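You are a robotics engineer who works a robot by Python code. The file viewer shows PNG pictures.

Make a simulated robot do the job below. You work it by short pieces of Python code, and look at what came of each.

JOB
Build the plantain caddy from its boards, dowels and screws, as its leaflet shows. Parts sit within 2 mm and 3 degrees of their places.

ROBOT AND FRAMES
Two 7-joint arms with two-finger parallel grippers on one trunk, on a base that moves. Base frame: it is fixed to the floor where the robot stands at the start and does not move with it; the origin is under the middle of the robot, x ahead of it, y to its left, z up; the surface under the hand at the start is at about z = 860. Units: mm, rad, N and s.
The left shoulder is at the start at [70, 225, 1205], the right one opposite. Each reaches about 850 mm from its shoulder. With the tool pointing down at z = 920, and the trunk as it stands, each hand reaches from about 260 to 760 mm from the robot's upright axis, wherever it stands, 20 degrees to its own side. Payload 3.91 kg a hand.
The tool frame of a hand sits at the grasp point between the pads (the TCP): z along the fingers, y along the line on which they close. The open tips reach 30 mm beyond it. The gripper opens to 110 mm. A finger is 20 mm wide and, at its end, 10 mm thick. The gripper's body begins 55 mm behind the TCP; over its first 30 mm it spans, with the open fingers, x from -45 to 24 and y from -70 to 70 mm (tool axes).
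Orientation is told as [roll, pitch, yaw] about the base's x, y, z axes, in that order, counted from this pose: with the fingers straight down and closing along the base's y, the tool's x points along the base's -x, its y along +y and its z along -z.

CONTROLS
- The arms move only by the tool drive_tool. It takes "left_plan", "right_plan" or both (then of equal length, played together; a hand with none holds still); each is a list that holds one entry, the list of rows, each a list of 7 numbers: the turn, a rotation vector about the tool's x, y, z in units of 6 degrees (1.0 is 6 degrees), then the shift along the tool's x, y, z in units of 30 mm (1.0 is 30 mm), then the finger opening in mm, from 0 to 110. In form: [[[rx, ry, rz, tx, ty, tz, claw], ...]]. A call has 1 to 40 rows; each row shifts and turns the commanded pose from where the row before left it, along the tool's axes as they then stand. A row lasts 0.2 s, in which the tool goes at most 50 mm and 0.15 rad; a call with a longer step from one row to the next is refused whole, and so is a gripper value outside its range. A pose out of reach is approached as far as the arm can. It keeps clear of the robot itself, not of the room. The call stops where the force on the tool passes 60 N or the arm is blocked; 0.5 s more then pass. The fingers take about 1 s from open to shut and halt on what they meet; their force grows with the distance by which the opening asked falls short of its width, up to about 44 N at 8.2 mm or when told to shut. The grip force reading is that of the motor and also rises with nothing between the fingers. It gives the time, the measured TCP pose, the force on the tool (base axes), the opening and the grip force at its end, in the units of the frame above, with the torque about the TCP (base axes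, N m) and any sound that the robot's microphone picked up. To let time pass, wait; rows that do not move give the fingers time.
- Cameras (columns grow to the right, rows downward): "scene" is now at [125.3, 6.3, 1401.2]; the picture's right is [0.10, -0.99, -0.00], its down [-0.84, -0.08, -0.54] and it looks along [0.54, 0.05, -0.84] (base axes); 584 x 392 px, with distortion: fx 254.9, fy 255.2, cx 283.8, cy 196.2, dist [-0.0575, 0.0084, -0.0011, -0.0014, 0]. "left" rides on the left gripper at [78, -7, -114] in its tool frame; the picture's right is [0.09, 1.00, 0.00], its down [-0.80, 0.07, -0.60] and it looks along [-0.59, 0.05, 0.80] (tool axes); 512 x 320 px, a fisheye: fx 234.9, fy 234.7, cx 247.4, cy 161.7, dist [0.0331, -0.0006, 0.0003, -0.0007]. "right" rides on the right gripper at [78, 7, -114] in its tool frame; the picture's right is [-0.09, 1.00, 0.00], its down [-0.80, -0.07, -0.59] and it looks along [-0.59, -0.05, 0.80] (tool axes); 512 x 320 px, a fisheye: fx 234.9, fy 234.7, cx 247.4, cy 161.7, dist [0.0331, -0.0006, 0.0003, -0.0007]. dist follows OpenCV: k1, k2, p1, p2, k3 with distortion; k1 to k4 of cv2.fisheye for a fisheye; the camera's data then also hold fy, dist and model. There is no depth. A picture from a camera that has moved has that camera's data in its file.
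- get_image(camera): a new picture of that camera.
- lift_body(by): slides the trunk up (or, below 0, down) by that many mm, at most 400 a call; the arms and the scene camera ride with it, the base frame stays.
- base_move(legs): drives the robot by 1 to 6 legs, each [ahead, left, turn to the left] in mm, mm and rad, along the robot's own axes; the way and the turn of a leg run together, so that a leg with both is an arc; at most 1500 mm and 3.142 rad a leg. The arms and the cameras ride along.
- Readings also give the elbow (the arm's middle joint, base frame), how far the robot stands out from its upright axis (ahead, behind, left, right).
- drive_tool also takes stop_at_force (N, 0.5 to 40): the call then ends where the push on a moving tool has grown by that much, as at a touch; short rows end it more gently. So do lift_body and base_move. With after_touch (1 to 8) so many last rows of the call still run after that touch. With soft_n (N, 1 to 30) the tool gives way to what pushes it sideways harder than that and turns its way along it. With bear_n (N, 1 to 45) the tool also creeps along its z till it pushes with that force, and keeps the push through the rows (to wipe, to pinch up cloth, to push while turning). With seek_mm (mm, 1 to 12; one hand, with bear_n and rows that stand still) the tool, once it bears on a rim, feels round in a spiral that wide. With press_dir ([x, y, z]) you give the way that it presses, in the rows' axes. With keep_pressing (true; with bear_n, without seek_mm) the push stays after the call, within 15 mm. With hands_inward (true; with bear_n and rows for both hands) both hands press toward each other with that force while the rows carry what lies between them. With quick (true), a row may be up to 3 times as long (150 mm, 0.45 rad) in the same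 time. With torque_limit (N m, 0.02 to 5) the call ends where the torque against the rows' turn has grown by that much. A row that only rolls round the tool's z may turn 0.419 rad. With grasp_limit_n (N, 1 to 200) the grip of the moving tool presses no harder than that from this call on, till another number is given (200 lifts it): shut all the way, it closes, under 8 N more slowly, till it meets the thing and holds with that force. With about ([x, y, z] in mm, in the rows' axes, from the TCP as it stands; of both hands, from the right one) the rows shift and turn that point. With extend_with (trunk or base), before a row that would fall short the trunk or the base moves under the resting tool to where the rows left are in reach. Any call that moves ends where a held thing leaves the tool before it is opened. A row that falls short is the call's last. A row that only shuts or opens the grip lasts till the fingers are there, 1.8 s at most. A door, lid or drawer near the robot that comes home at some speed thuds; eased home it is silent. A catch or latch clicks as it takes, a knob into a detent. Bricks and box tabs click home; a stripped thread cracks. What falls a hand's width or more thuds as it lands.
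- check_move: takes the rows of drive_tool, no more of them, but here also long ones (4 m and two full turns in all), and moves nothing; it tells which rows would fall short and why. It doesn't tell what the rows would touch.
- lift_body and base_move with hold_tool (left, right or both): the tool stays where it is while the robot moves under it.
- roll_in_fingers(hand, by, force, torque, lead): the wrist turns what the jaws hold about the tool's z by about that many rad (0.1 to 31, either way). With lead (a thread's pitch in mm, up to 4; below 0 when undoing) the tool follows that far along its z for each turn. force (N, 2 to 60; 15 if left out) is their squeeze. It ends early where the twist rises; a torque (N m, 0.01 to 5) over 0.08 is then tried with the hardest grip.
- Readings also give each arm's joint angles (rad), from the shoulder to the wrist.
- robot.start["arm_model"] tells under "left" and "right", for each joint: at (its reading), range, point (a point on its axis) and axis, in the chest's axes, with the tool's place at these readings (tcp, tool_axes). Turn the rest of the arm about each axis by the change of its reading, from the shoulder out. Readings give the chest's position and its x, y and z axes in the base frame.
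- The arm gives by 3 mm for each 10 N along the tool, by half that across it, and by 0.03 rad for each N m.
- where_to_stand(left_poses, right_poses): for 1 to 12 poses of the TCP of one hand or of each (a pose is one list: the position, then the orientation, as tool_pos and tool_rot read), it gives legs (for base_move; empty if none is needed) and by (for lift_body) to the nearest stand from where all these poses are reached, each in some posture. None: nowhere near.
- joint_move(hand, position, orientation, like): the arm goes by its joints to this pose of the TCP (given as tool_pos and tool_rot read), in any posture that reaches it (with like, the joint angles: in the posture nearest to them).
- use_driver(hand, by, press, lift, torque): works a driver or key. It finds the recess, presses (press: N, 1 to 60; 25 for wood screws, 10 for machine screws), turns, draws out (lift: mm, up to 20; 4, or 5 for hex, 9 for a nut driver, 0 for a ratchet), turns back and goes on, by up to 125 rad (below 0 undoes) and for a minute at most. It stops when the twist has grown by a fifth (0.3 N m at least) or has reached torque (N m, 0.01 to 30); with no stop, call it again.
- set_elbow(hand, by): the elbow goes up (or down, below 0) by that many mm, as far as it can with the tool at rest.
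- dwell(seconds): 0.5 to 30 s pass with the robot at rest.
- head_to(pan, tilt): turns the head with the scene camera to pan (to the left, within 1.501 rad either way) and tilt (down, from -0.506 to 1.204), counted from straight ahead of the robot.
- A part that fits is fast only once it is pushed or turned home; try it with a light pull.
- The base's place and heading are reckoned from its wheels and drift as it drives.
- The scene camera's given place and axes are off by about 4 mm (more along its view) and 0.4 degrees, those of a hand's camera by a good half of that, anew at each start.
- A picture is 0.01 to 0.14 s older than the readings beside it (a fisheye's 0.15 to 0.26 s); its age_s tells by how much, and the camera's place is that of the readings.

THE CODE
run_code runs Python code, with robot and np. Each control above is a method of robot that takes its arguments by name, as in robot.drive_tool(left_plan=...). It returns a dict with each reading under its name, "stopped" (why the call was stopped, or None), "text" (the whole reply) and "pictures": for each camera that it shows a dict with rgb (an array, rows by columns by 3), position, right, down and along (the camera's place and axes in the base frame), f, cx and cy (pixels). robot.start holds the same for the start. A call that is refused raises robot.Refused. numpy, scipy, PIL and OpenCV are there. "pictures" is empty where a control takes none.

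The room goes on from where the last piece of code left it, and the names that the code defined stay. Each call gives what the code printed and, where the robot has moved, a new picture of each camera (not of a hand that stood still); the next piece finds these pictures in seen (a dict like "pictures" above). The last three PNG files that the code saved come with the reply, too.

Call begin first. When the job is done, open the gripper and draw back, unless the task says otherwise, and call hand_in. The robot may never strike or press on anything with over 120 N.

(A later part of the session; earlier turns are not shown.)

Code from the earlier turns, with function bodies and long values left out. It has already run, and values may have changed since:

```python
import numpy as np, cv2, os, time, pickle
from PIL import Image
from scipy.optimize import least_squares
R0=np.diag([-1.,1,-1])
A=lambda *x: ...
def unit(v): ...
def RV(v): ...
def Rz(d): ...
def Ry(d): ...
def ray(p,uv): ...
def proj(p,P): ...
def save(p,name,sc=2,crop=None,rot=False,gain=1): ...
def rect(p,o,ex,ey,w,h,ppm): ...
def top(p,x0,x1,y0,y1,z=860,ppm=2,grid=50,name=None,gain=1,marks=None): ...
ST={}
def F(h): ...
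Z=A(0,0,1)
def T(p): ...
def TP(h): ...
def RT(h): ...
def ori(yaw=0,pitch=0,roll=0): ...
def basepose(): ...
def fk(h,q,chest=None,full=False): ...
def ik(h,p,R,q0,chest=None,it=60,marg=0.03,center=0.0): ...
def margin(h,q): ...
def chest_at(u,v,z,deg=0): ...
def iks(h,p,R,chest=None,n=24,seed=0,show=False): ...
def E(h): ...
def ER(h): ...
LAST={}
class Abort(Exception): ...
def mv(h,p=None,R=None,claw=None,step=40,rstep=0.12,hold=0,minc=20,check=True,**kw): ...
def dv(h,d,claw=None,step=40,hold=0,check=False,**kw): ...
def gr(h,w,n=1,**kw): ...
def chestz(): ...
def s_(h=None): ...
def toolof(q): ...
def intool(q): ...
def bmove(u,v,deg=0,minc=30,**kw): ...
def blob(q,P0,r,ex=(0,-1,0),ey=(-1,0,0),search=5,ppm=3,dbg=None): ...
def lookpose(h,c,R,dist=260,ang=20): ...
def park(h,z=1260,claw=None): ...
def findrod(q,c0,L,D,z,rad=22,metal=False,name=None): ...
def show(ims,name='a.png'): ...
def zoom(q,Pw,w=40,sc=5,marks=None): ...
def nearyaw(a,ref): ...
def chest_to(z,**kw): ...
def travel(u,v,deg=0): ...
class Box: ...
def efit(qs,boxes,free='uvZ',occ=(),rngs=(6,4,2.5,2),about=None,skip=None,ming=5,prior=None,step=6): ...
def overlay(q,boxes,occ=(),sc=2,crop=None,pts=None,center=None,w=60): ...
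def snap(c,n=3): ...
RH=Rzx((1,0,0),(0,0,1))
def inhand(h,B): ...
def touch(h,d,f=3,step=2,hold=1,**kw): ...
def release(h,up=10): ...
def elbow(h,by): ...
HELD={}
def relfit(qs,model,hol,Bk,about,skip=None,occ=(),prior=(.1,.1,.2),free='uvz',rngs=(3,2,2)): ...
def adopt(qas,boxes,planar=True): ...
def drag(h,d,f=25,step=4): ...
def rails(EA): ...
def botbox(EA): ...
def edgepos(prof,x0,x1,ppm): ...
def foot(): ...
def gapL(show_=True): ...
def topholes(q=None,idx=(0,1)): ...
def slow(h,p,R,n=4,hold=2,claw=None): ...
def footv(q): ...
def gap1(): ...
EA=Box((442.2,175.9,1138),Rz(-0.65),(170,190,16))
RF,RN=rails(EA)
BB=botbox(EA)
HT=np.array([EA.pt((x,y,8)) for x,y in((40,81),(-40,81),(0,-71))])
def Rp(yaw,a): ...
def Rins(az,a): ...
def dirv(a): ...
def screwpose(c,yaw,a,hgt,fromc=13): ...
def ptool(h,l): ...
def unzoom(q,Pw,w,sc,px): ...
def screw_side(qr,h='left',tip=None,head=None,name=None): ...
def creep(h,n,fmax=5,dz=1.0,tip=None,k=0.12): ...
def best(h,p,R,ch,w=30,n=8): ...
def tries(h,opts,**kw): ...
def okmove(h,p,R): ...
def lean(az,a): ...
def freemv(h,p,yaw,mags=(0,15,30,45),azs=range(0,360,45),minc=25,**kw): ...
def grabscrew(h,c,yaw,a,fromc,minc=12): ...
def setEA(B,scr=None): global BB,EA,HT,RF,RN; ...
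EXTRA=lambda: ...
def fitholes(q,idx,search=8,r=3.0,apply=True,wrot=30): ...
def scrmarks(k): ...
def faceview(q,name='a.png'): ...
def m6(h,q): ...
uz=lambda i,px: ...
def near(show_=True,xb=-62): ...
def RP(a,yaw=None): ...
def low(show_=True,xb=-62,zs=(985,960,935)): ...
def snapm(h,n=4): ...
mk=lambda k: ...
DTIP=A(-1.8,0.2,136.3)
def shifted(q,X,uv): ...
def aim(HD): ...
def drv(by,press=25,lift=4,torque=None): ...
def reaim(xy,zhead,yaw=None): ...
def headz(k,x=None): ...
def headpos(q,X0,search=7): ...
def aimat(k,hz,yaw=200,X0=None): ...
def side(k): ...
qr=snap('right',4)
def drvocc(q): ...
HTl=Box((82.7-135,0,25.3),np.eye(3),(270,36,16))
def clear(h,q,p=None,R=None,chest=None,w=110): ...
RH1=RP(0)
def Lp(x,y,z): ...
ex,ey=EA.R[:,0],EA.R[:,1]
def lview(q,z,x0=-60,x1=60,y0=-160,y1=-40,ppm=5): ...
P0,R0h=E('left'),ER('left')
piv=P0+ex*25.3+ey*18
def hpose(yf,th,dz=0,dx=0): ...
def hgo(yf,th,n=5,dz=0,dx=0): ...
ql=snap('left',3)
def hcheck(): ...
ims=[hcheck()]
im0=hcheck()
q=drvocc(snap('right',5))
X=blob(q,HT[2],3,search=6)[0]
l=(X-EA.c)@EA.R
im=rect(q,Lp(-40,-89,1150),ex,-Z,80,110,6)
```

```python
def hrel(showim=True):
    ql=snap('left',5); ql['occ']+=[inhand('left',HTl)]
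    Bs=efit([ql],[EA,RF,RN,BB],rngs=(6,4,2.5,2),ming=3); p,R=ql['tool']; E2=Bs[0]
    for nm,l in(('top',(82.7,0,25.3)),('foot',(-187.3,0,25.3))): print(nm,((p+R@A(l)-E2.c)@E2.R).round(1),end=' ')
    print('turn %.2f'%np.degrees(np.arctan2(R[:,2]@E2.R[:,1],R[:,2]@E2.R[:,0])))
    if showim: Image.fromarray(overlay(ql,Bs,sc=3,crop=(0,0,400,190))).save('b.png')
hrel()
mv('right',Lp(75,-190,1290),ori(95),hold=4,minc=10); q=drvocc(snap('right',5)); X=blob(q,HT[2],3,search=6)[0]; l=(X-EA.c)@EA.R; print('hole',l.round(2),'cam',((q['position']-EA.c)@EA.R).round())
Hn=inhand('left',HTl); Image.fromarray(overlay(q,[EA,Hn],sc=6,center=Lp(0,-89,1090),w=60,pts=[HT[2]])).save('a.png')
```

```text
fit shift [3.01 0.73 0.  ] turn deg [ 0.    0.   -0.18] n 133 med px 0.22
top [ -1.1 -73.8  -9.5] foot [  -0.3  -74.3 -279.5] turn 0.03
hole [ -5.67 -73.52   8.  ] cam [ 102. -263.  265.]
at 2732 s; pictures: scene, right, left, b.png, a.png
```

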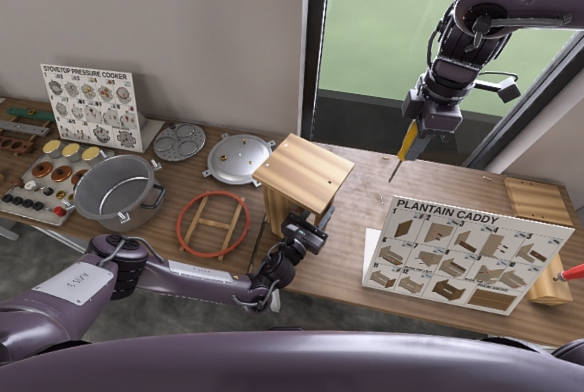

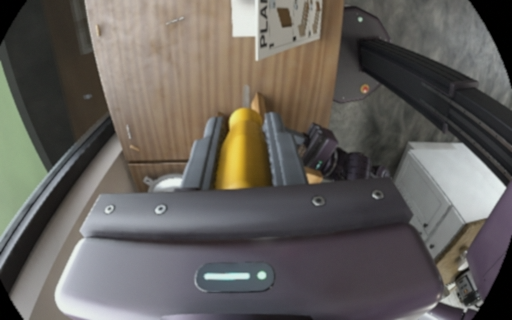

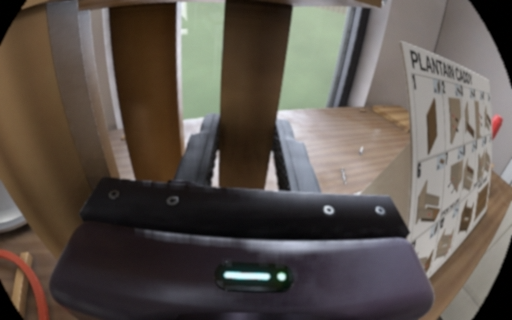

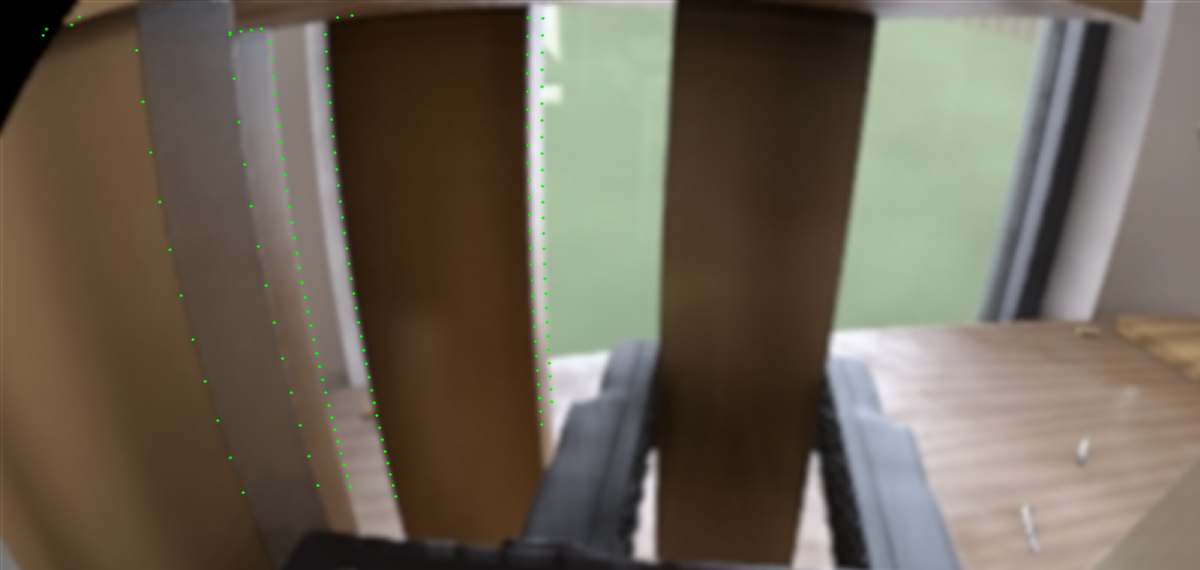

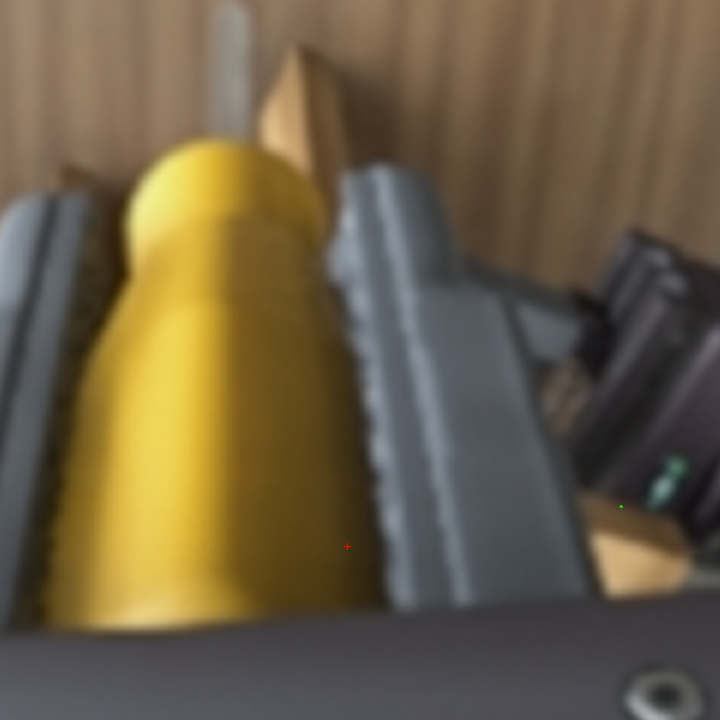

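```python
def hrel2(show_=True):
    ql=snap('left',6); p,R=ql['tool']; cam=(ql['position']-EA.c)@EA.R; B_=[]; ims=[]
    def bearing(x,y,z,hz,win=4):
        im=rect(ql,Lp(x,y+12,z+hz),-ey,-Z,24,2*hz,10); e,g=edgepos(im.mean(0),12-win,12+win,10); yy=y+12-e
        o=cv2.resize(im,(240,120)); cv2.line(o,(int(e*10),0),(int(e*10),25),(0,255,0),1); ims.append(o)
        return np.arctan2(yy-cam[1],x-cam[0])
    F_=[(-81,-9,1115,8),(-65,-9,1115,8),(65,55,1110,12),(65,-9,1110,12),(-85,-95,1131.2,.7)]
    for f in F_: B_.append(bearing(*f,win=6 if f[1]==-95 else 5 if f[1]==55 else 4))
    wts=A(1,1,1,.5,1)
    res=lambda s:A([(np.arctan2(f[1]-cam[1]-s[1],f[0]-cam[0]-s[0])-b-s[2]/57.3)*235 for f,b in zip(F_,B_)])*wts
    s=least_squares(res,np.zeros(3)); x=s.x; print('cam corr',x.round(2),'res px',s.fun.round(2))
    for nm,l in(('top',(82.7,0,25.3)),('foot',(-187.3,0,25.3))):
        d=(p+R@A(l)-ql['position'])@EA.R; print(nm,(cam+A(x[0],x[1],0)+Rz(x[2])@d).round(1)[:2],end=' ')
    print('turn %.2f'%(x[2]+np.degrees(np.arctan2(R[:,2]@ey,R[:,2]@ex))))
    if show_: show(ims); save(ql,'b.png',6,crop=(270,0,420,30))
hrel2()
```

```text
cam corr [-0.14  0.92 -0.2 ] res px [ 0.38 -0.48  0.24 -0.39  0.05]
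top [  1.3 -71.8] foot [  1.7 -72. ] turn -0.30
at 2732 s; pictures: a.png, b.png
```

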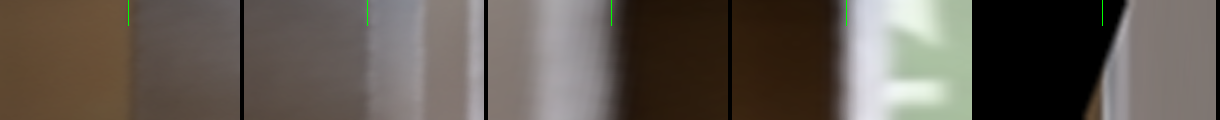

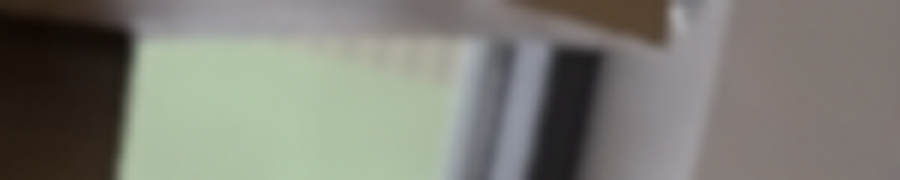

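```python
def hrel2(cpx=None):
    ql=snap('left',6); p,R=ql['tool']; cam=(ql['position']-EA.c)@EA.R; B_=[]
    def bearing(x,y,z,hz,win=4):
        im=rect(ql,Lp(x,y+12,z+hz),-ey,-Z,24,2*hz,10); e,g=edgepos(im.mean(0),12-win,12+win,10); return np.arctan2(y+12-e-cam[1],x-cam[0])
    F_=[(-81,-9,1115,8),(-65,-9,1115,8),(65,55,1110,12),(65,-9,1110,12)]
    for f in F_: B_.append(bearing(*f,win=5 if f[1]==55 else 4))
    g=ql['rgb'][2:5].astype(np.float32).mean(0); u0=int(proj(ql,Lp(-85,-95,1130))[0][0])
    xs=np.arange(u0-14,u0+14,.1); pr=np.stack([np.interp(xs,np.arange(512),g[:,c]) for c in range(3)],1); e,_=edgepos(pr,4,24,10); uc=u0-14+e
    d=ray(ql,(uc,3))[0]@EA.R; F_.append((-85,-95)); B_.append(np.arctan2(d[1],d[0])); print('corner px %.1f'%uc,end=' ')
    wts=A(1,1,1,.5,1)
    res=lambda s:A([(np.arctan2(f[1]-cam[1]-s[1],f[0]-cam[0]-s[0])-b-s[2]/57.3)*235 for f,b in zip(F_,B_)])*wts
    s=least_squares(res,np.zeros(3)); x=s.x; print('cam corr',x.round(2),'res px',s.fun.round(2))
    out=[]
    for nm,l in(('top',(82.7,0,25.3)),('foot',(-187.3,0,25.3))):
        d=(p+R@A(l)-ql['position'])@EA.R; out.append((cam+A(x[0],x[1],0)+Rz(x[2])@d)[:2]); print(nm,out[-1].round(1),end=' ')
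    print('turn %.2f'%(x[2]+np.degrees(np.arctan2(R[:,2]@ey,R[:,2]@ex)))); return out
hrel2();
```

```text
corner px 381.3 cam corr [-0.05  1.03 -0.21] res px [ 0.39 -0.5   0.25 -0.4   0.06]
top [  1.3 -71.7] foot [  1.8 -71.9] turn -0.32
at 2732 s; pictures: none, as the robot has not moved
```

```python
hgo(56.6,0,n=2,dz=.6,dx=0.9); hgo(56.0,0,n=1,dz=.6,dx=0.9); hrel2(); ql0=snap('left',5)
gr('left',46,4); ql1=snap('left',5); s_('left')
for x in(ql0,ql1):
    im=rect(intool(x),(78,-30,17.3),(0,1,0),(-1,0,0),60,50,8); print([[round(edgepos(im[r-30:r+30].mean(0),a,b,8)[0]-30,2) for a,b in((7,17),(43,53))] for r in(40,300)])
HELD['left']=None; PH=(E('left'),ER('left'))
HN=Box(EA.pt((0,-71,-143)),EA.R@RH,(270,36,16)); EXTRA=lambda:[Box(EA.pt((0,-71,-143)),EA.R@RH,(270,36,16))]; setEA(EA)
slow('left',E('left')-ex*30,ER('left'),n=6,hold=1); dv('left',-ex*45,step=12,hold=2); s_('left')
```

```text
56.6 0 [-0.08 -1.21  0.5 ] [-0.07 -0.11 -0.07]
56.0 0 [-0.36 -1.44 -0.5 ] [-0.03 -0.08 -0.04]
corner px 383.6 cam corr [-0.03  1.17 -0.33] res px [ 0.36 -0.46  0.29 -0.5   0.06]
top [  1.1 -71.2] foot [  1.5 -71.5] turn -0.50
L [ 371.9  144.8 1046.8] rpy [132.5  90.  -68.3] F [-0.6 -0.2  0.4] M [ 0.01 -0.    0.01] w 45.7 g 0.0 q [ 0.72  0.3  -2.03  1.42  1.12 -0.29 -2.3 ] (0, 'asm/held')
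[[np.float64(-17.81), np.float64(17.12)], [np.float64(-17.94), np.float64(17.24)]]
[[np.float64(-17.67), np.float64(17.52)], [np.float64(-17.61), np.float64(17.62)]]
L [ 300.9  171.7 1047.8] rpy [-178.9   90.   -19.5] F [0.4 0.1 0.4] M [ 0.    0.   -0.01] w 45.7 g 0.2 q [ 0.64  0.45 -2.07  1.62  1.24 -0.2  -2.45] (22, 'asm/fing')
at 2738 s; pictures: scene, left
```

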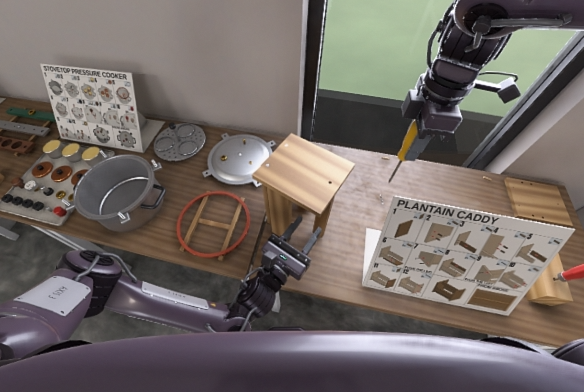

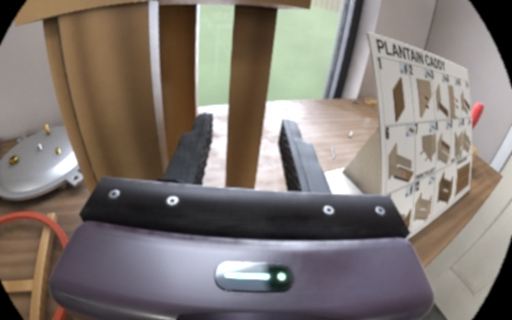

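```python
mv('left',Lp(-128,-71,1050),RH1,minc=10); tries('left',[(Lp(-135,-20,1200),Rins(-40,a)) for a in(15,25,5)],minc=10); s_('left')
q=snap('right',4); top(q,440,680,-330,-20,z=863,ppm=3,name='a.png')
def best2(h,p,R,ch,w=30,n=10,nsw=7):
    out=[]
    for m,q,el in iks(h,p,R,ch,n=n)[:3]:
        for sgn in(-1,1):
            qq=q.copy()
            for k in range(nsw):
                if k:
                    pp,Rr,pts,axs=fk(h,qq,ch,True); J=np.r_[np.cross(axs,pp-pts).T/300,axs.T]; nv=np.linalg.svd(J)[2][-1]; nv=nv*np.sign(nv[2])*sgn
                    qq,e=ik(h,A(p),R,qq+nv*.2,ch,it=15)
                    if e>2: break
                out.append((round(float(margin(h,qq)),2),clear(h,qq,chest=ch,w=w),qq.round(1).tolist()))
    out=[x for x in out if x[0]>.08]; out.sort(key=lambda x:-min(x[1][0],x[0]*200)); return out[:1]
for nm,c_,yaw in(('s575',(580,-73),0),('s560',(565,-255),-45),('s497',(502,-136),-225)):
    for b in[(90,c_[1]-60,1330),(90,c_[1]-220,1330)]:
        p,R=screwpose(c_,yaw,25,0,13); print(nm,b,best2('left',p,R,chest_at(*b)))
```

```text
no [ 286.  232. 1200.] clearance (9, 'asm/fing')
  no [ 286.  232. 1200.] clearance (8, 'asm/fing')
L [ 285.1  230.1 1200. ] rpy [  0.5  85.  140.8] F [-0.2 -0.6  0.4] M [ 0.   -0.02 -0.03] w 45.7 g 0.1 q [ 1.14  1.06 -2.1   2.27  0.64 -0.11 -2.29] (46, 'asm/fing')
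s575 (90, -133, 1330) [(0.66, (10, 'leaf/cam'), [0.2, 0.3, -0.7, 1.8, -0.3, -1.4, 1.0])]
s575 (90, -293, 1330) [(0.65, (10, 'leaf/cam'), [1.2, 1.0, -1.9, 1.9, -0.7, -0.6, 2.2])]
s560 (90, -315, 1330) [(0.28, (36, 'leaf/fore'), [1.6, 0.5, -2.3, 1.8, -0.5, -0.3, 1.9])]
s560 (90, -475, 1330) [(0.14, (13, 'leaf/fore'), [1.7, 1.0, -2.4, 1.8, -0.4, -0.1, 1.5])]
s497 (90, -196, 1330) [(0.21, (54, 'leaf/fing'), [1.5, -0.2, -2.4, 1.1, -1.2, 0.5, -1.1])]
s497 (90, -356, 1330) [(0.21, (54, 'leaf/fing'), [1.6, 0.3, -2.4, 1.4, -1.2, 0.3, -1.3])]
at 2741 s; pictures: scene, left, a.png
```

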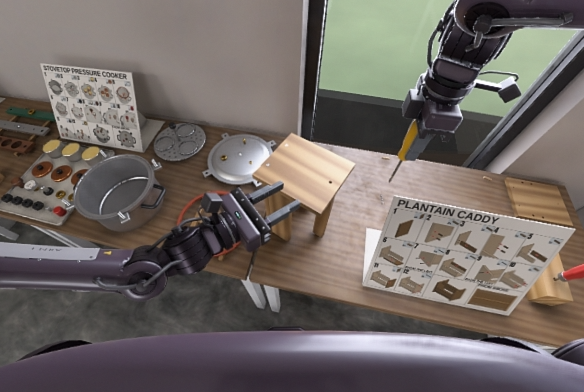

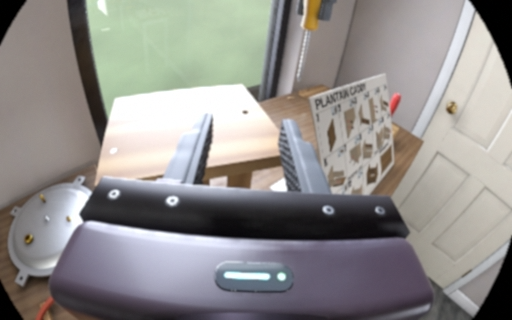

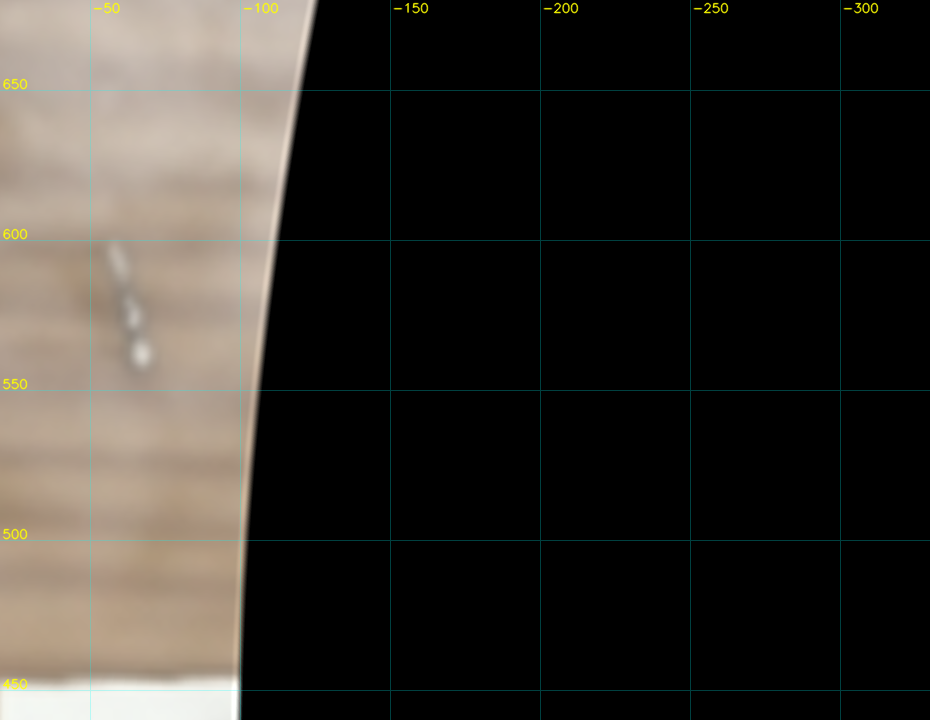

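```python
def rpark():
    b=basepose(); Rb=Rz(b[2]); mv('right',A(b[0],b[1],0)+Rb@A(450,-212,chestz()-72),Rb@Ry(-8)@ori(130))
mv('left',(300,300,1240),Rins(-45,35),claw=40); elbow('left',100); mv('left',(280,380,1280),ori(-170)); park('left',1350); rpark(); s_()
travel(90,-260); mv('left',(560,-130,1260),ori(-150)); mv('left',(545,-170,1200),ori(-225),hold=3); s_('left')
q=snap('left',4); top(q,440,680,-330,-20,z=863,ppm=3,name='a.png')
```

```text
elbow [ -37.  636. 1512.] [ 2.25  1.11 -2.55  2.37 -0.16 -0.07 -1.58] left hand out of reach, approached as far as the arm can: ro
L [ 261.   445.3 1348.8] rpy [ 14.8   0.2 -75.7] F [ 0.5 -0.2  0.3] M [ 0.01 -0.03 -0.02] w 40.4 g 0.1 q [ 2.6   0.93 -2.16  2.18 -1.37  0.39  1.15] (233, 'asm/fing')
R [ 391.6   22.3 1368.7] rpy [ -6.    5.3 144.2] F [ 0.2 -0.7  0.2] M [ 0.05 -0.   -0.05] w 26.4 g 43.9 q [ 2.68  0.73 -2.3   2.01 -1.28  0.6   0.42] (110, 'leaf/driver')
base [-96.64 112.65   0.18] None
base [-92.36 -19.36   0.41] None
base [  94.69 -265.97    0.64] None
L [ 546.1 -169.  1199.4] rpy [  0.1   0.1 134.8] F [-0.3  0.5 -0.9] M [ 0.    0.01 -0.03] w 40.4 g 0.1 q [ 2.19  0.35 -2.25  1.89 -0.98  0.42 -0.91] (110, 'leaf/fing')
at 2764 s; pictures: scene, right, left, a.png
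```

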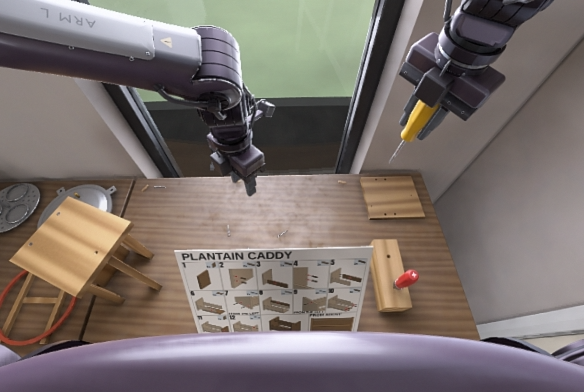

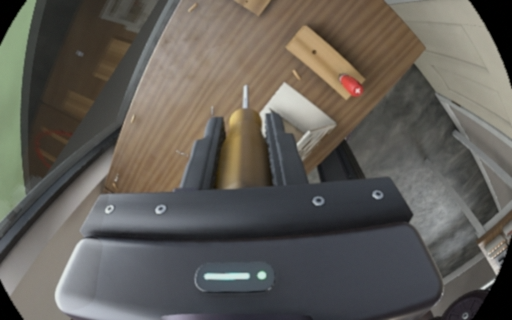

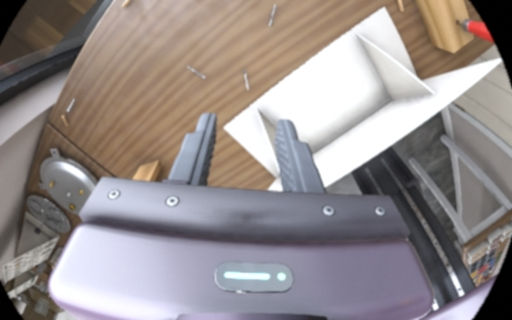

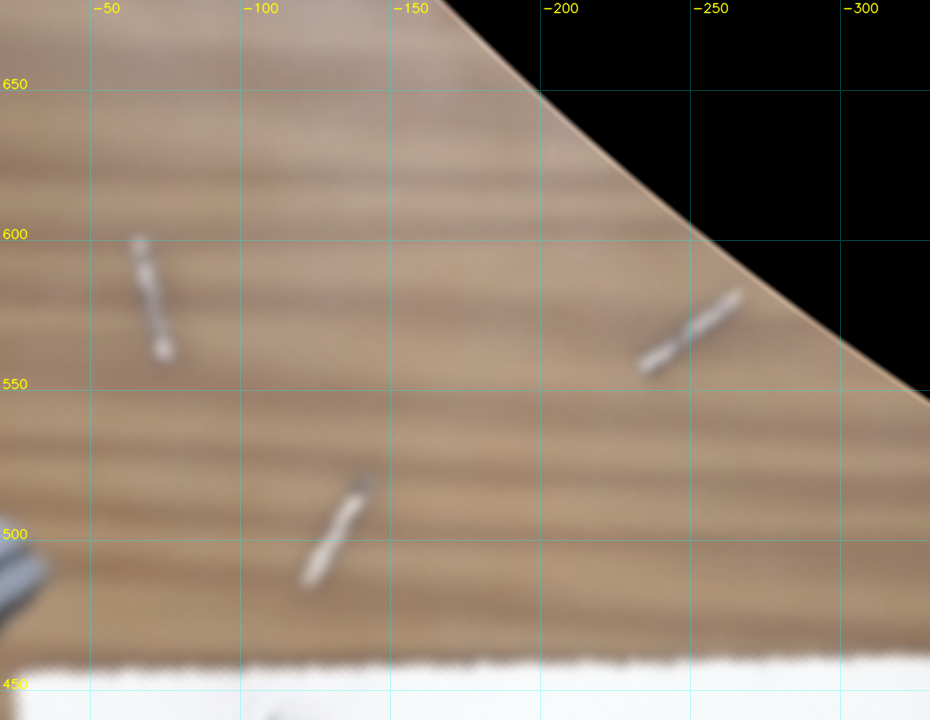

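```python
c,a,sc=findrod(q,(501,-132),41,4.5,863,rad=10,metal=True); yaw=nearyaw(a,-210); print(c,yaw)
chest_to(1340); p,R=screwpose(c,yaw,25,130,13); mv('left',p+A(25,0,0),R); s_('left')
p,R=screwpose(c,yaw,25,35,13); mv('left',p,R,claw=30,step=20,hold=3,minc=20); s_('left')
q=snap('left',5); c,a,sc=findrod(q,c,41,4.2,863,rad=8,metal=True); print(c,a,sc)
show([LAST['rod'],zoom(q,c,35,6)])
```

```text
[ 501.17 -131.17  863.  ] -211.5
L [ 540.5 -141.2 1021.4] rpy [  0.2 -25.2 148.5] F [-1.1 -0.1 -0.2] M [ 0.04  0.02 -0.01] w 40.4 g 0.0 q [ 1.91  0.08 -2.37  1.45 -1.22  0.71 -0.95] (102, 'leaf/fing')
L [ 516.2 -138.8  924.7] rpy [  0.1 -25.2 148.6] F [ 0.4 -0.1  0.5] M [-0.02 -0.01  0.  ] w 30.6 g 0.0 q [ 1.66  0.09 -2.35  1.37 -1.18  0.51 -0.93] (62, 'leaf/fing')
[ 505.   -132.67  863.  ] 148.5 0.5376818776130676
at 2770 s; pictures: scene, right, left, a.png
```

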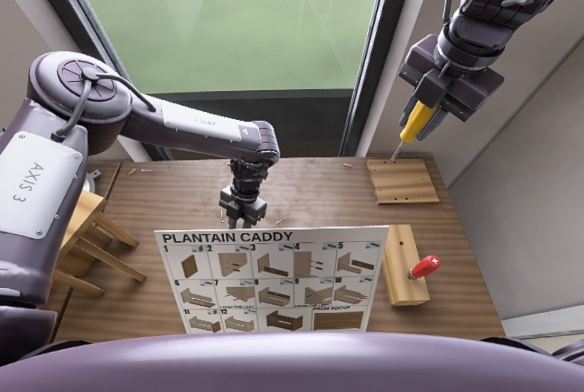

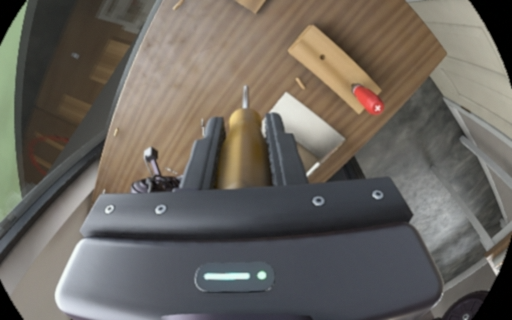

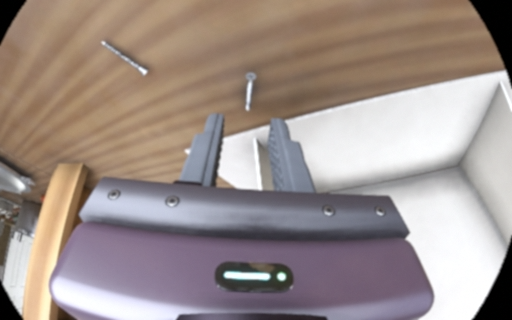

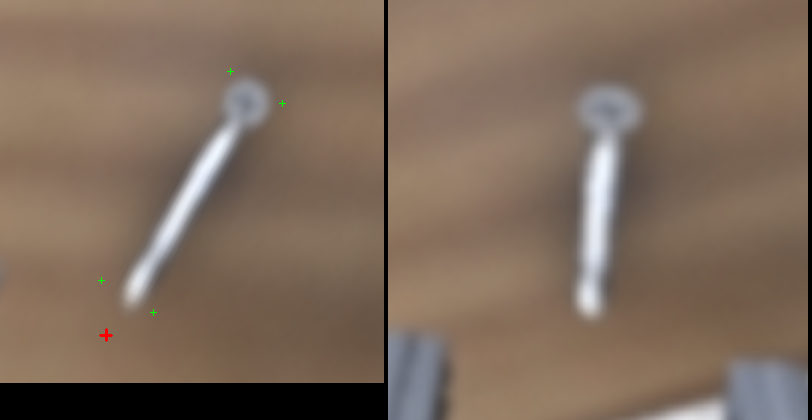

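```python
ims=grabscrew('left',c,-211.3,25,9.5); show(ims)
mv('left',(545,-142,1030),None); mv('left',(555,-140,1130),ori(-200)); chest_to(1440); mv('left',(540,-100,1300),ori(-150)); park('left',1350); s_('left')
travel(-96,115); bmove(-96,115,15); s_()
```

```text
touch True [ 514.6 -136.7  860.4] want [ 513.1 -137.6  866. ]
L [ 516.7 -139.4  916.8] rpy [ -0.3 -25.1 148.6] F [-0.3 -0.4  0.5] M [ 0.02 -0.01 -0.02] w 2.1 g 43.9 q [ 1.61  0.1  -2.31  1.33 -1.22  0.47 -0.96] (61, 'leaf/fing')
L [ 520.3  -28.7 1350.6] rpy [ 15.2   0.3 -89.4] F [ 0.7  0.8 -0.2] M [ 0.03  0.   -0.01] w 2.9 g 44.3 q [ 2.61  0.94 -2.16  2.18 -1.38  0.38  1.14] (205, 'asm/fing')
base [-101.96  -20.41    0.93] None
base [-100.57  116.91    0.47] None
base [-92.69 118.11  15.48] None
L [ 263.5  454.2 1350.9] rpy [ 15.3  -0.  -75.1] F [ 0.8  0.8 -0.5] M [ 0.01 -0.   -0.05] w 2.9 g 44.1 q [ 2.61  0.94 -2.16  2.18 -1.38  0.38  1.14] (240, 'asm/fing')
R [ 395.9   28.7 1367.5] rpy [ -5.9   5.3 144.5] F [-0.  -0.1 -1.5] M [-0.01 -0.02  0.02] w 26.4 g 44.1 q [ 2.68  0.73 -2.3   2.01 -1.28  0.61  0.42] (108, 'asm/driver')
at 2793 s; pictures: scene, right, left, a.png
```

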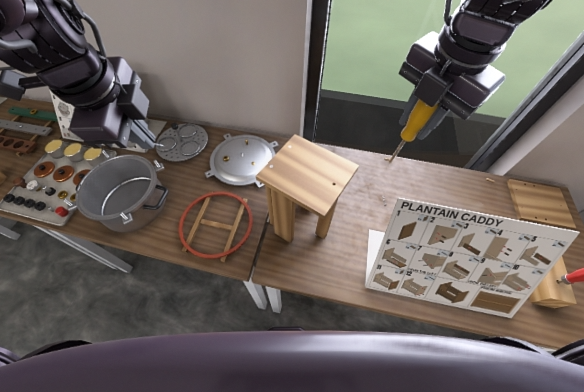

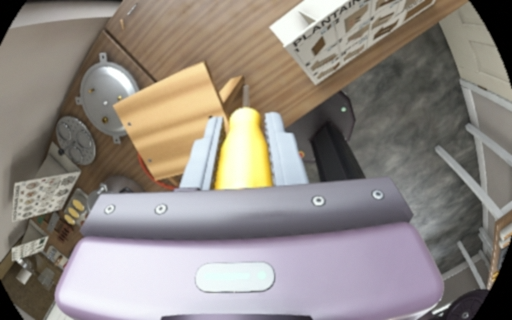

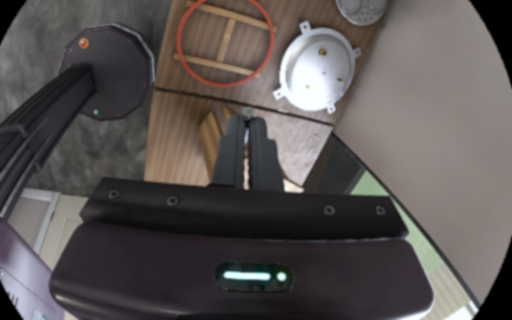

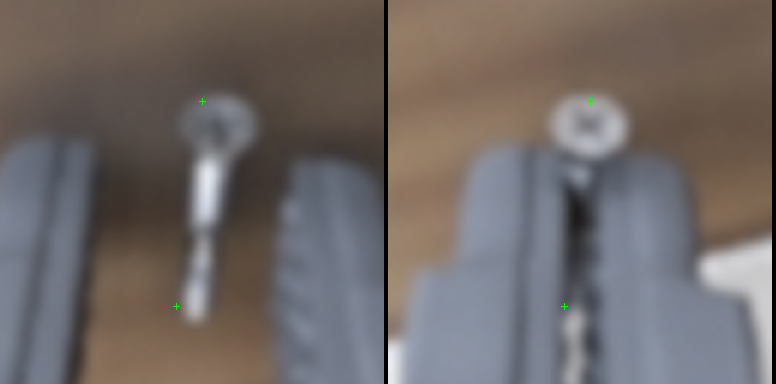

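```python
tries('right',[((420,-90,1365),Rz(15)@Ry(-12)@ori(130)),((400,-60,1365),Rz(15)@Ry(-12)@ori(130))])
ST_=A(-16.58,0,41.46)+2*A(-.9,0,.43); SH_=A(20.19,0,23.83)+2*A(-.9,0,.43); RI=Rins(-60,26)
mv('left',(330,330,1300),ori(-170)); mv('left',(350,240,1270),Rins(-60,55))
mv('left',HT[2]+A(0,0,40)-RI[:,1]*38-RI@ST_,RI,hold=4); s_('left')
q=snap('left',5); fitholes(q,(2,),search=10)
show([zoom(intool(q),(5,0,28),32,6,[SH_,ST_]),overlay(q,[EA],sc=2,pts=HT)])
```

```text
L [ 412.4  183.1 1219.3] rpy [  0.5  63.8 120.3] F [ 0.   0.1 -0.8] M [-0.04  0.02 -0.02] w 2.9 g 44.3 q [ 1.76  0.61 -2.17  1.87  0.05  0.1  -1.6 ] (55, 'asm/fing')
holes {2: [2.2, -1.2]}
Box([ 421.8  202.1 1138. ], rot [  0.     0.   -20.57])
at 2804 s; pictures: scene, right, left, a.png
```

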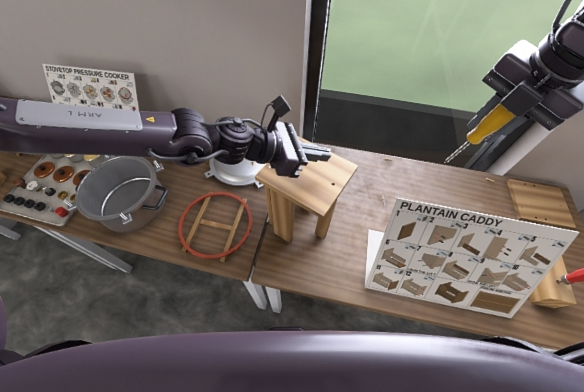

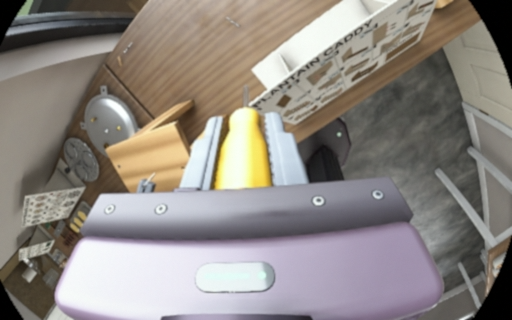

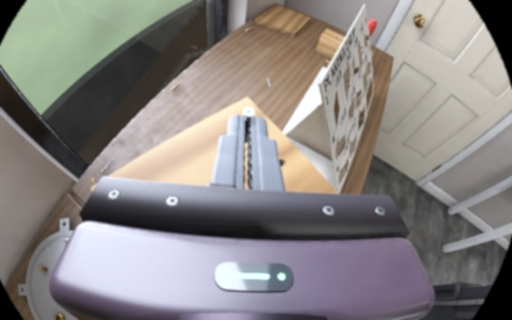

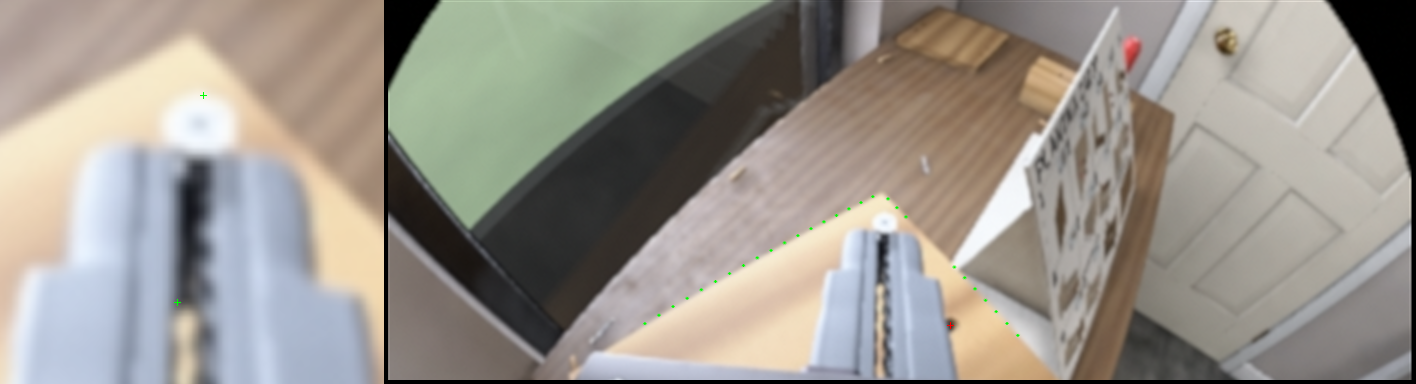

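```python
def dropscrew(k,az,side=-1,zs=1146,fwd=1.0,n=13):
    RI=Rins(az,26)
    mv('left',HT[k]+A(0,0,10)+side*RI[:,1]*40-RI@ST_,RI,step=15,hold=4,minc=5)
    q=snap('left',4); X,con,ro=blob(q,HT[k],3.0,search=5); print('hole',(X-HT[k]).round(2),round(con,2),round(ro,2),'tool-est',(q['tool'][0]-E('left')).round(2))
    if con<.35 or ro>.07: show([zoom(q,X,40,5,[X])]); raise Abort('hole')
    Xh=X-(q['tool'][0]-E('left'))
    mv('left',Xh+A(0,0,5)+dirv(az)*fwd-RI@ST_,RI,step=8,hold=4,minc=0); slow('left',E('left')+A(0,0,-3),RI,n=2)
    creep('left',n,4,tip=ST_); z=(TP('left')+RT('left')@ST_)[2]; print('tip z',round(z,1)); return z<zs-7
ok=dropscrew(2,-60); print(ok)
save(snap('scene'),'a.png',6,crop=(270,120,380,200))
```

```text
hole [ 0.47 -1.26  0.  ] 0.69 0.01 tool-est [-0.32  0.16 -0.25]
1147.3 [-0.6 -0.4 -0.4]; 1146.6 [-1.3  1.   0.2]; 1145.7 [0.1 0.6 0.4]; 1145.4 [ 0.4 -0.6  1.1]; 1145.1 [-0.5  0.6  4. ]; 1145.0 [ 0.2 -0.6  5.1]; 
tip z 1145.0
False
at 2814 s; pictures: scene, left, a.png
```

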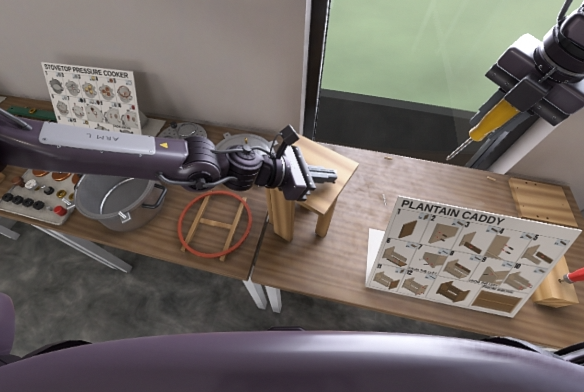

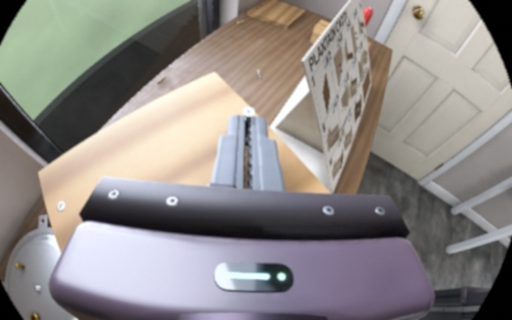

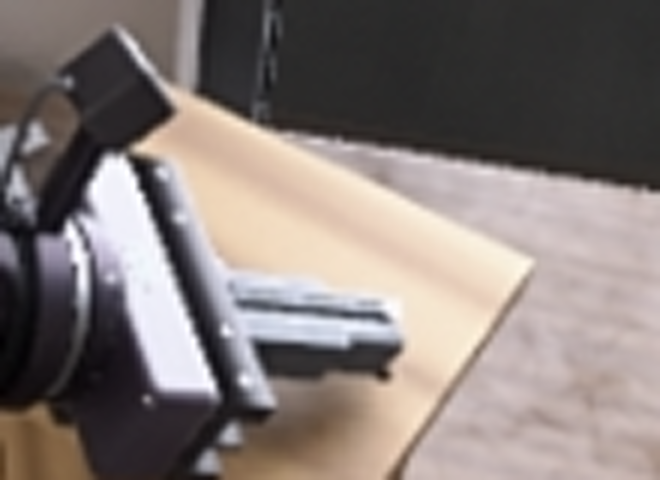

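```python
release('left',3); s_('left')
def sideview(k,az=30,off=60,dist=265):
    RS=Rz(az)@Ry(-40)@R0; pS=lookpose('right',HT[k]+A(0,0,15),RS,dist=dist,ang=22)+dirv(az-90)*off; return pS,RS
pS,RS=sideview(2); print(pS.round(),(pS+RS@DTIP).round())
mv('right',(340,0,1330),lean(200,20)@ori(70)); mv('right',pS+A(0,0,45),RS); mv('right',pS,RS,step=15,hold=3); s_('right')
qr=snap('right',5); show([zoom(qr,HT[2]+A(0,0,12),28,9,[HT[2]])[::-1,::-1],screw_side(qr,'left',ST_,SH_)])
```

```text
L [ 383.6  159.  1182.4] rpy [ -0.2  64.2 119.9] F [-0.2 -0.4 -0.4] M [ 0.03 -0.02  0.02] w 2.9 g 43.8 q [ 1.66  0.6  -2.16  1.92  0.08 -0.01 -1.68] (15, 'asm/fing')
[ 343.   27. 1248.] [ 420.   72. 1145.]
Traceback (most recent call last):
  File "code237", line 5, in <module>
    mv('right',(340,0,1330),lean(200,20)@ori(70)); mv('right',pS+A(0,0,45),RS); mv('right',pS,RS,step=15,hold=3); s_('right')
                                                   ~~^^^^^^^^^^^^^^^^^^^^^^^^^
Abort: reach: right hand would fall short: row 4, 5, 6, 7 (row 4: joint 4, 5 at its end (1 is at the shoulder); short by 4.0 mm and 0.052 rad; the last pose is in reach with the trunk moved by -150.0 mm; with extend_with the robot looks for a place from which the rows are in reach)
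at 2818 s; pictures: scene, right
```

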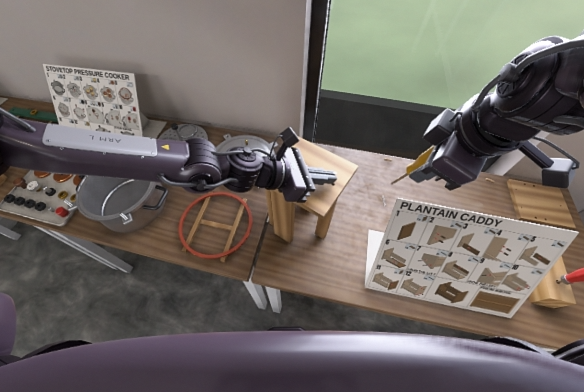

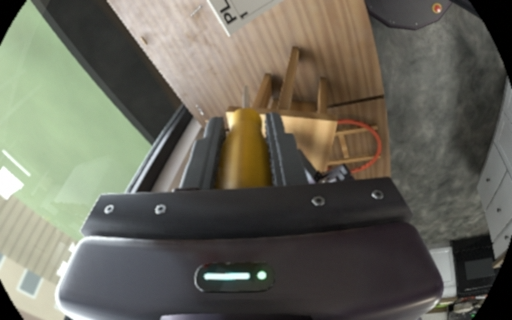

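```python
def huntscrew(az,offs,zs=1146):
    p0=E('left'); R=ER('left'); f=dirv(az); s_y=dirv(az+90); ztip=lambda:(TP('left')+RT('left')@ST_)[2]
    for a,b in offs:
        slow('left',p0+f*a+s_y*b,R,n=2,hold=2)
        s=touch('left',(0,0,-9),2.5,0.6); z=ztip(); print((a,b),'z %.1f'%z,bool(s),T(F('left')).round(1))
        if not s or z<zs-3.5: return True
        slow('left',A(*E('left')[:2],p0[2]),R,n=2,hold=1)
    return False
print(huntscrew(-60,[(-2,0),(2,0),(0,2),(0,-2),(-3.5,0),(3.5,0)]))
```

```text
(-2, 0) z 1147.3 True [0.7 0.6 0.3]
(2, 0) z 1145.6 True [-0.6 -0.9  0.1]
(0, 2) z 1146.0 True [-1.4 -2.3  0.3]
(0, -2) z 1143.1 True [-0.5 -0.9 -0.5]
(-3.5, 0) z 1144.7 True [-1.2 -1.2  0.6]
(3.5, 0) z 1148.1 True [-0.7 -0.1 -0.1]
False
at 2840 s; pictures: scene, left
```

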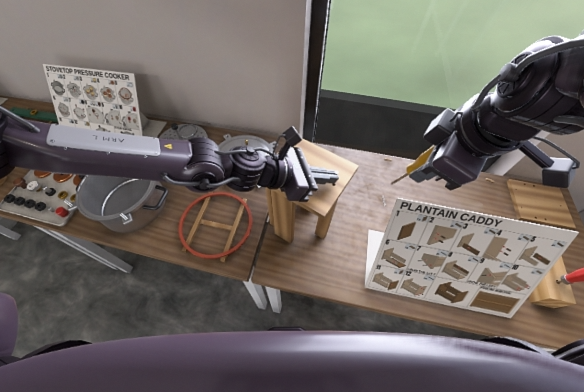

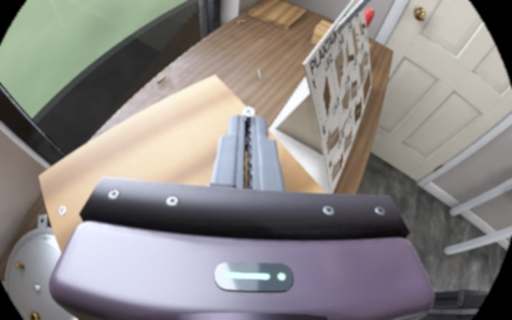

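```python
slow('left',E('left')+dirv(-60)*(-3.8)+dirv(30)*(-2.2),ER('left'),n=3,hold=3); creep('left',15,4,tip=ST_,k=.25); s_('left')
```

```text
1145.6 [-0.5  0.4 -0.8]; 1143.5 [ 0.4  0.3 -0.7]; 1143.9 [0.2 0.1 0.2]; 1142.1 [ 0.2 -0.7  0.4]; 1142.1 [-0.3 -1.2  0.3]; 1142.2 [-0.8 -1.5  2.8]; 1142.1 [-0.3 -1.8  2.9]; 1138.8 [-0.5 -0.9  0. ]; 1138.7 [-2.4 -1.9  2. ]; 1136.2 [-0.3  0.7 -0.2]; 1135.6 [-0.4  0.9  1.1]; 1134.5 [-0.9 -0.4  0.7]; 1133.0 [0.5 0.7 0.7]; 1132.5 [-2.2  1.1  0.4]; 1132.7 [-0.2 -0.9  2. ]; 
L [ 382.9  155.9 1167.8] rpy [  0.2  63.9 120.5] F [-0.2 -0.9  2. ] M [-0.04 -0.03 -0.01] w 2.9 g 44.3 q [ 1.59  0.58 -2.15  1.89  0.1  -0.02 -1.73] (2, 'asm/fing')
at 2855 s; pictures: scene, left
```

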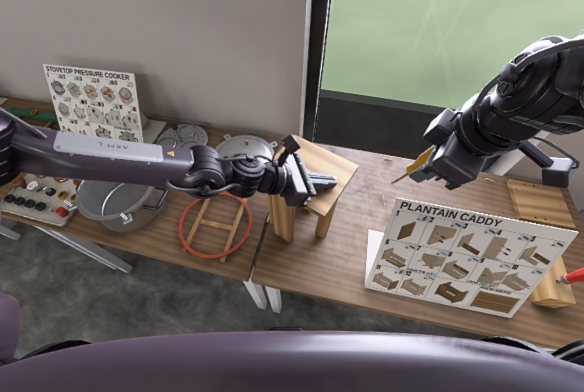

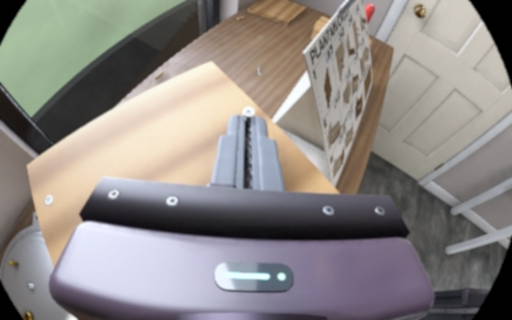

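```python
slow('left',E('left')+A(0,0,1.5),ER('left'),n=1,hold=1); gr('left',8,2); gr('left',22,3); dv('left',-dirv(-60)*25+A(0,0,12),step=6,hold=1); SC=[2]; setEA(EA)
mv('left',(305,225,1195),Rins(-50,8),claw=80,hold=3,minc=10); s_('left')
pC=HT[2]+A(25,-20,26)+A(0,0,136.3); obs=[]; ims=[]
mv('right',(400,20,1345),ori(110)); mv('right',pC+A(0,0,15),ori(110),minc=10); mv('right',pC,ori(110),minc=8)
ql0=snapm('left',1); dview=unit(A(*(pC-ql0['position'])[:2],0)); el=np.cross(dview,Z)
for yaw in(110,50,170,230,290):
    mv('right',pC,ori(yaw),hold=4,rstep=.14,minc=8); ql=snapm('left',4)
    for k in('position','right','down','along'): ql[k]=ql0[k]
    p,R=toolof(snap('right',1)); o=A(pC[0],pC[1],pC[2]-136.3)
    im=rect(ql,o-el*12+Z*32,el,-Z,24,40,10); ims.append(im); obs.append((yaw,p-pC,R,im))
show(ims)
```

```text
L [ 305.2  223.  1195. ] rpy [  0.3  82.2 130.5] F [ 0.   0.1 -0.3] M [-0.01 -0.02  0.  ] w 79.6 g 0.1 q [ 1.35  0.99 -2.18  2.18  0.47  0.01 -2.11] (36, 'asm/fing')
at 2880 s; pictures: scene, right, left, a.png
```

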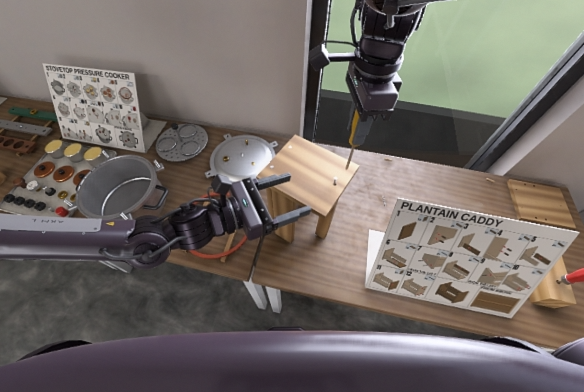

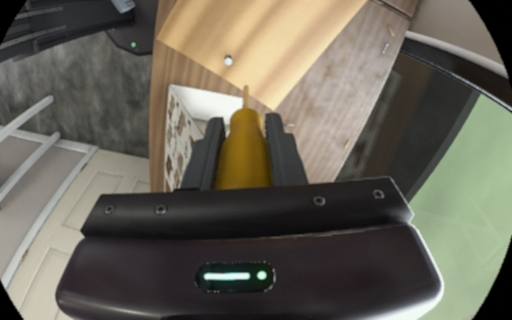

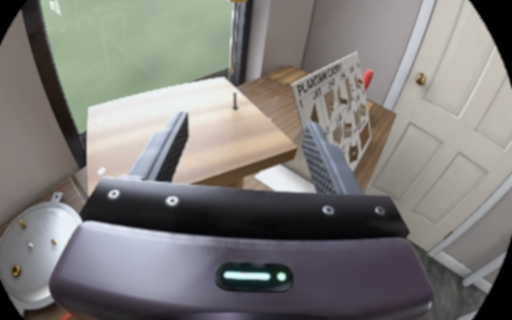

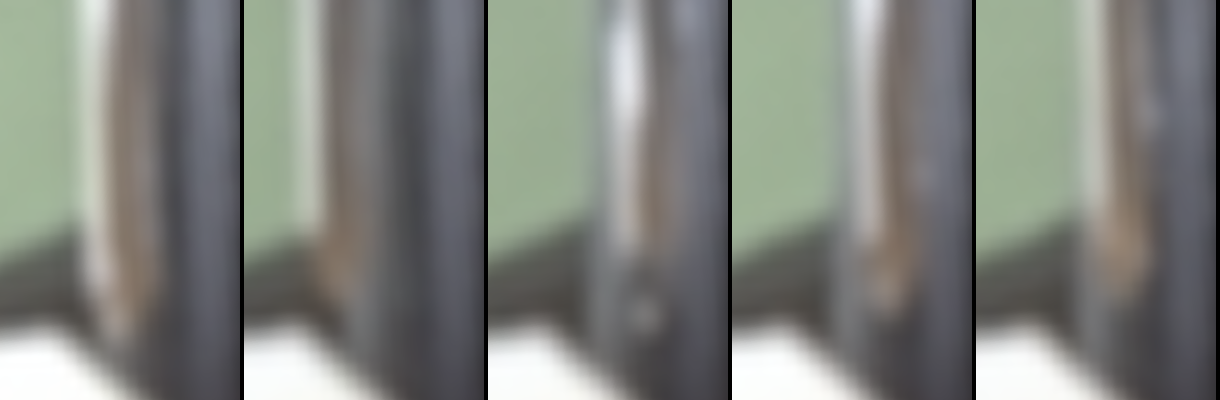

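```python
xs=(A(119,90,157,156,149)-120)/10
M_=np.array([[el@o[2][:,0],el@o[2][:,1],1] for o in obs]); rhs=xs-A([el@(o[1]+o[2][:,2]*136.3) for o in obs])
sol=np.linalg.lstsq(M_,rhs,rcond=None)[0]; print('with poses',sol,(M_@sol-rhs).round(2)); sol2=np.linalg.lstsq(M_,xs,rcond=None)[0]; print('raw',sol2,(M_@sol2-xs).round(2))
DTIP=A((sol[0]+sol2[0])/2,(sol[1]+sol2[1])/4,136.3); print(DTIP)
qr=snap('right',4); ql=snap('left',4); C0=HT[2]+A(0,0,12)
show([zoom(qr,C0,16,10,[HT[2],HT[2]+A(0,0,24)]),zoom(ql,C0,20,8,[HT[2],HT[2]+A(0,0,24)]),zoom(intool(qr),DTIP,16,10,[DTIP])])
```

```text
with poses [-3.32 -0.37  0.65] [-0.52  0.46  0.12  0.35 -0.4 ]
raw [-3.58  0.16  0.96] [-0.2   0.44 -0.46  0.9  -0.66]
[ -3.45  -0.05 136.3 ]
at 2880 s; pictures: a.png
```

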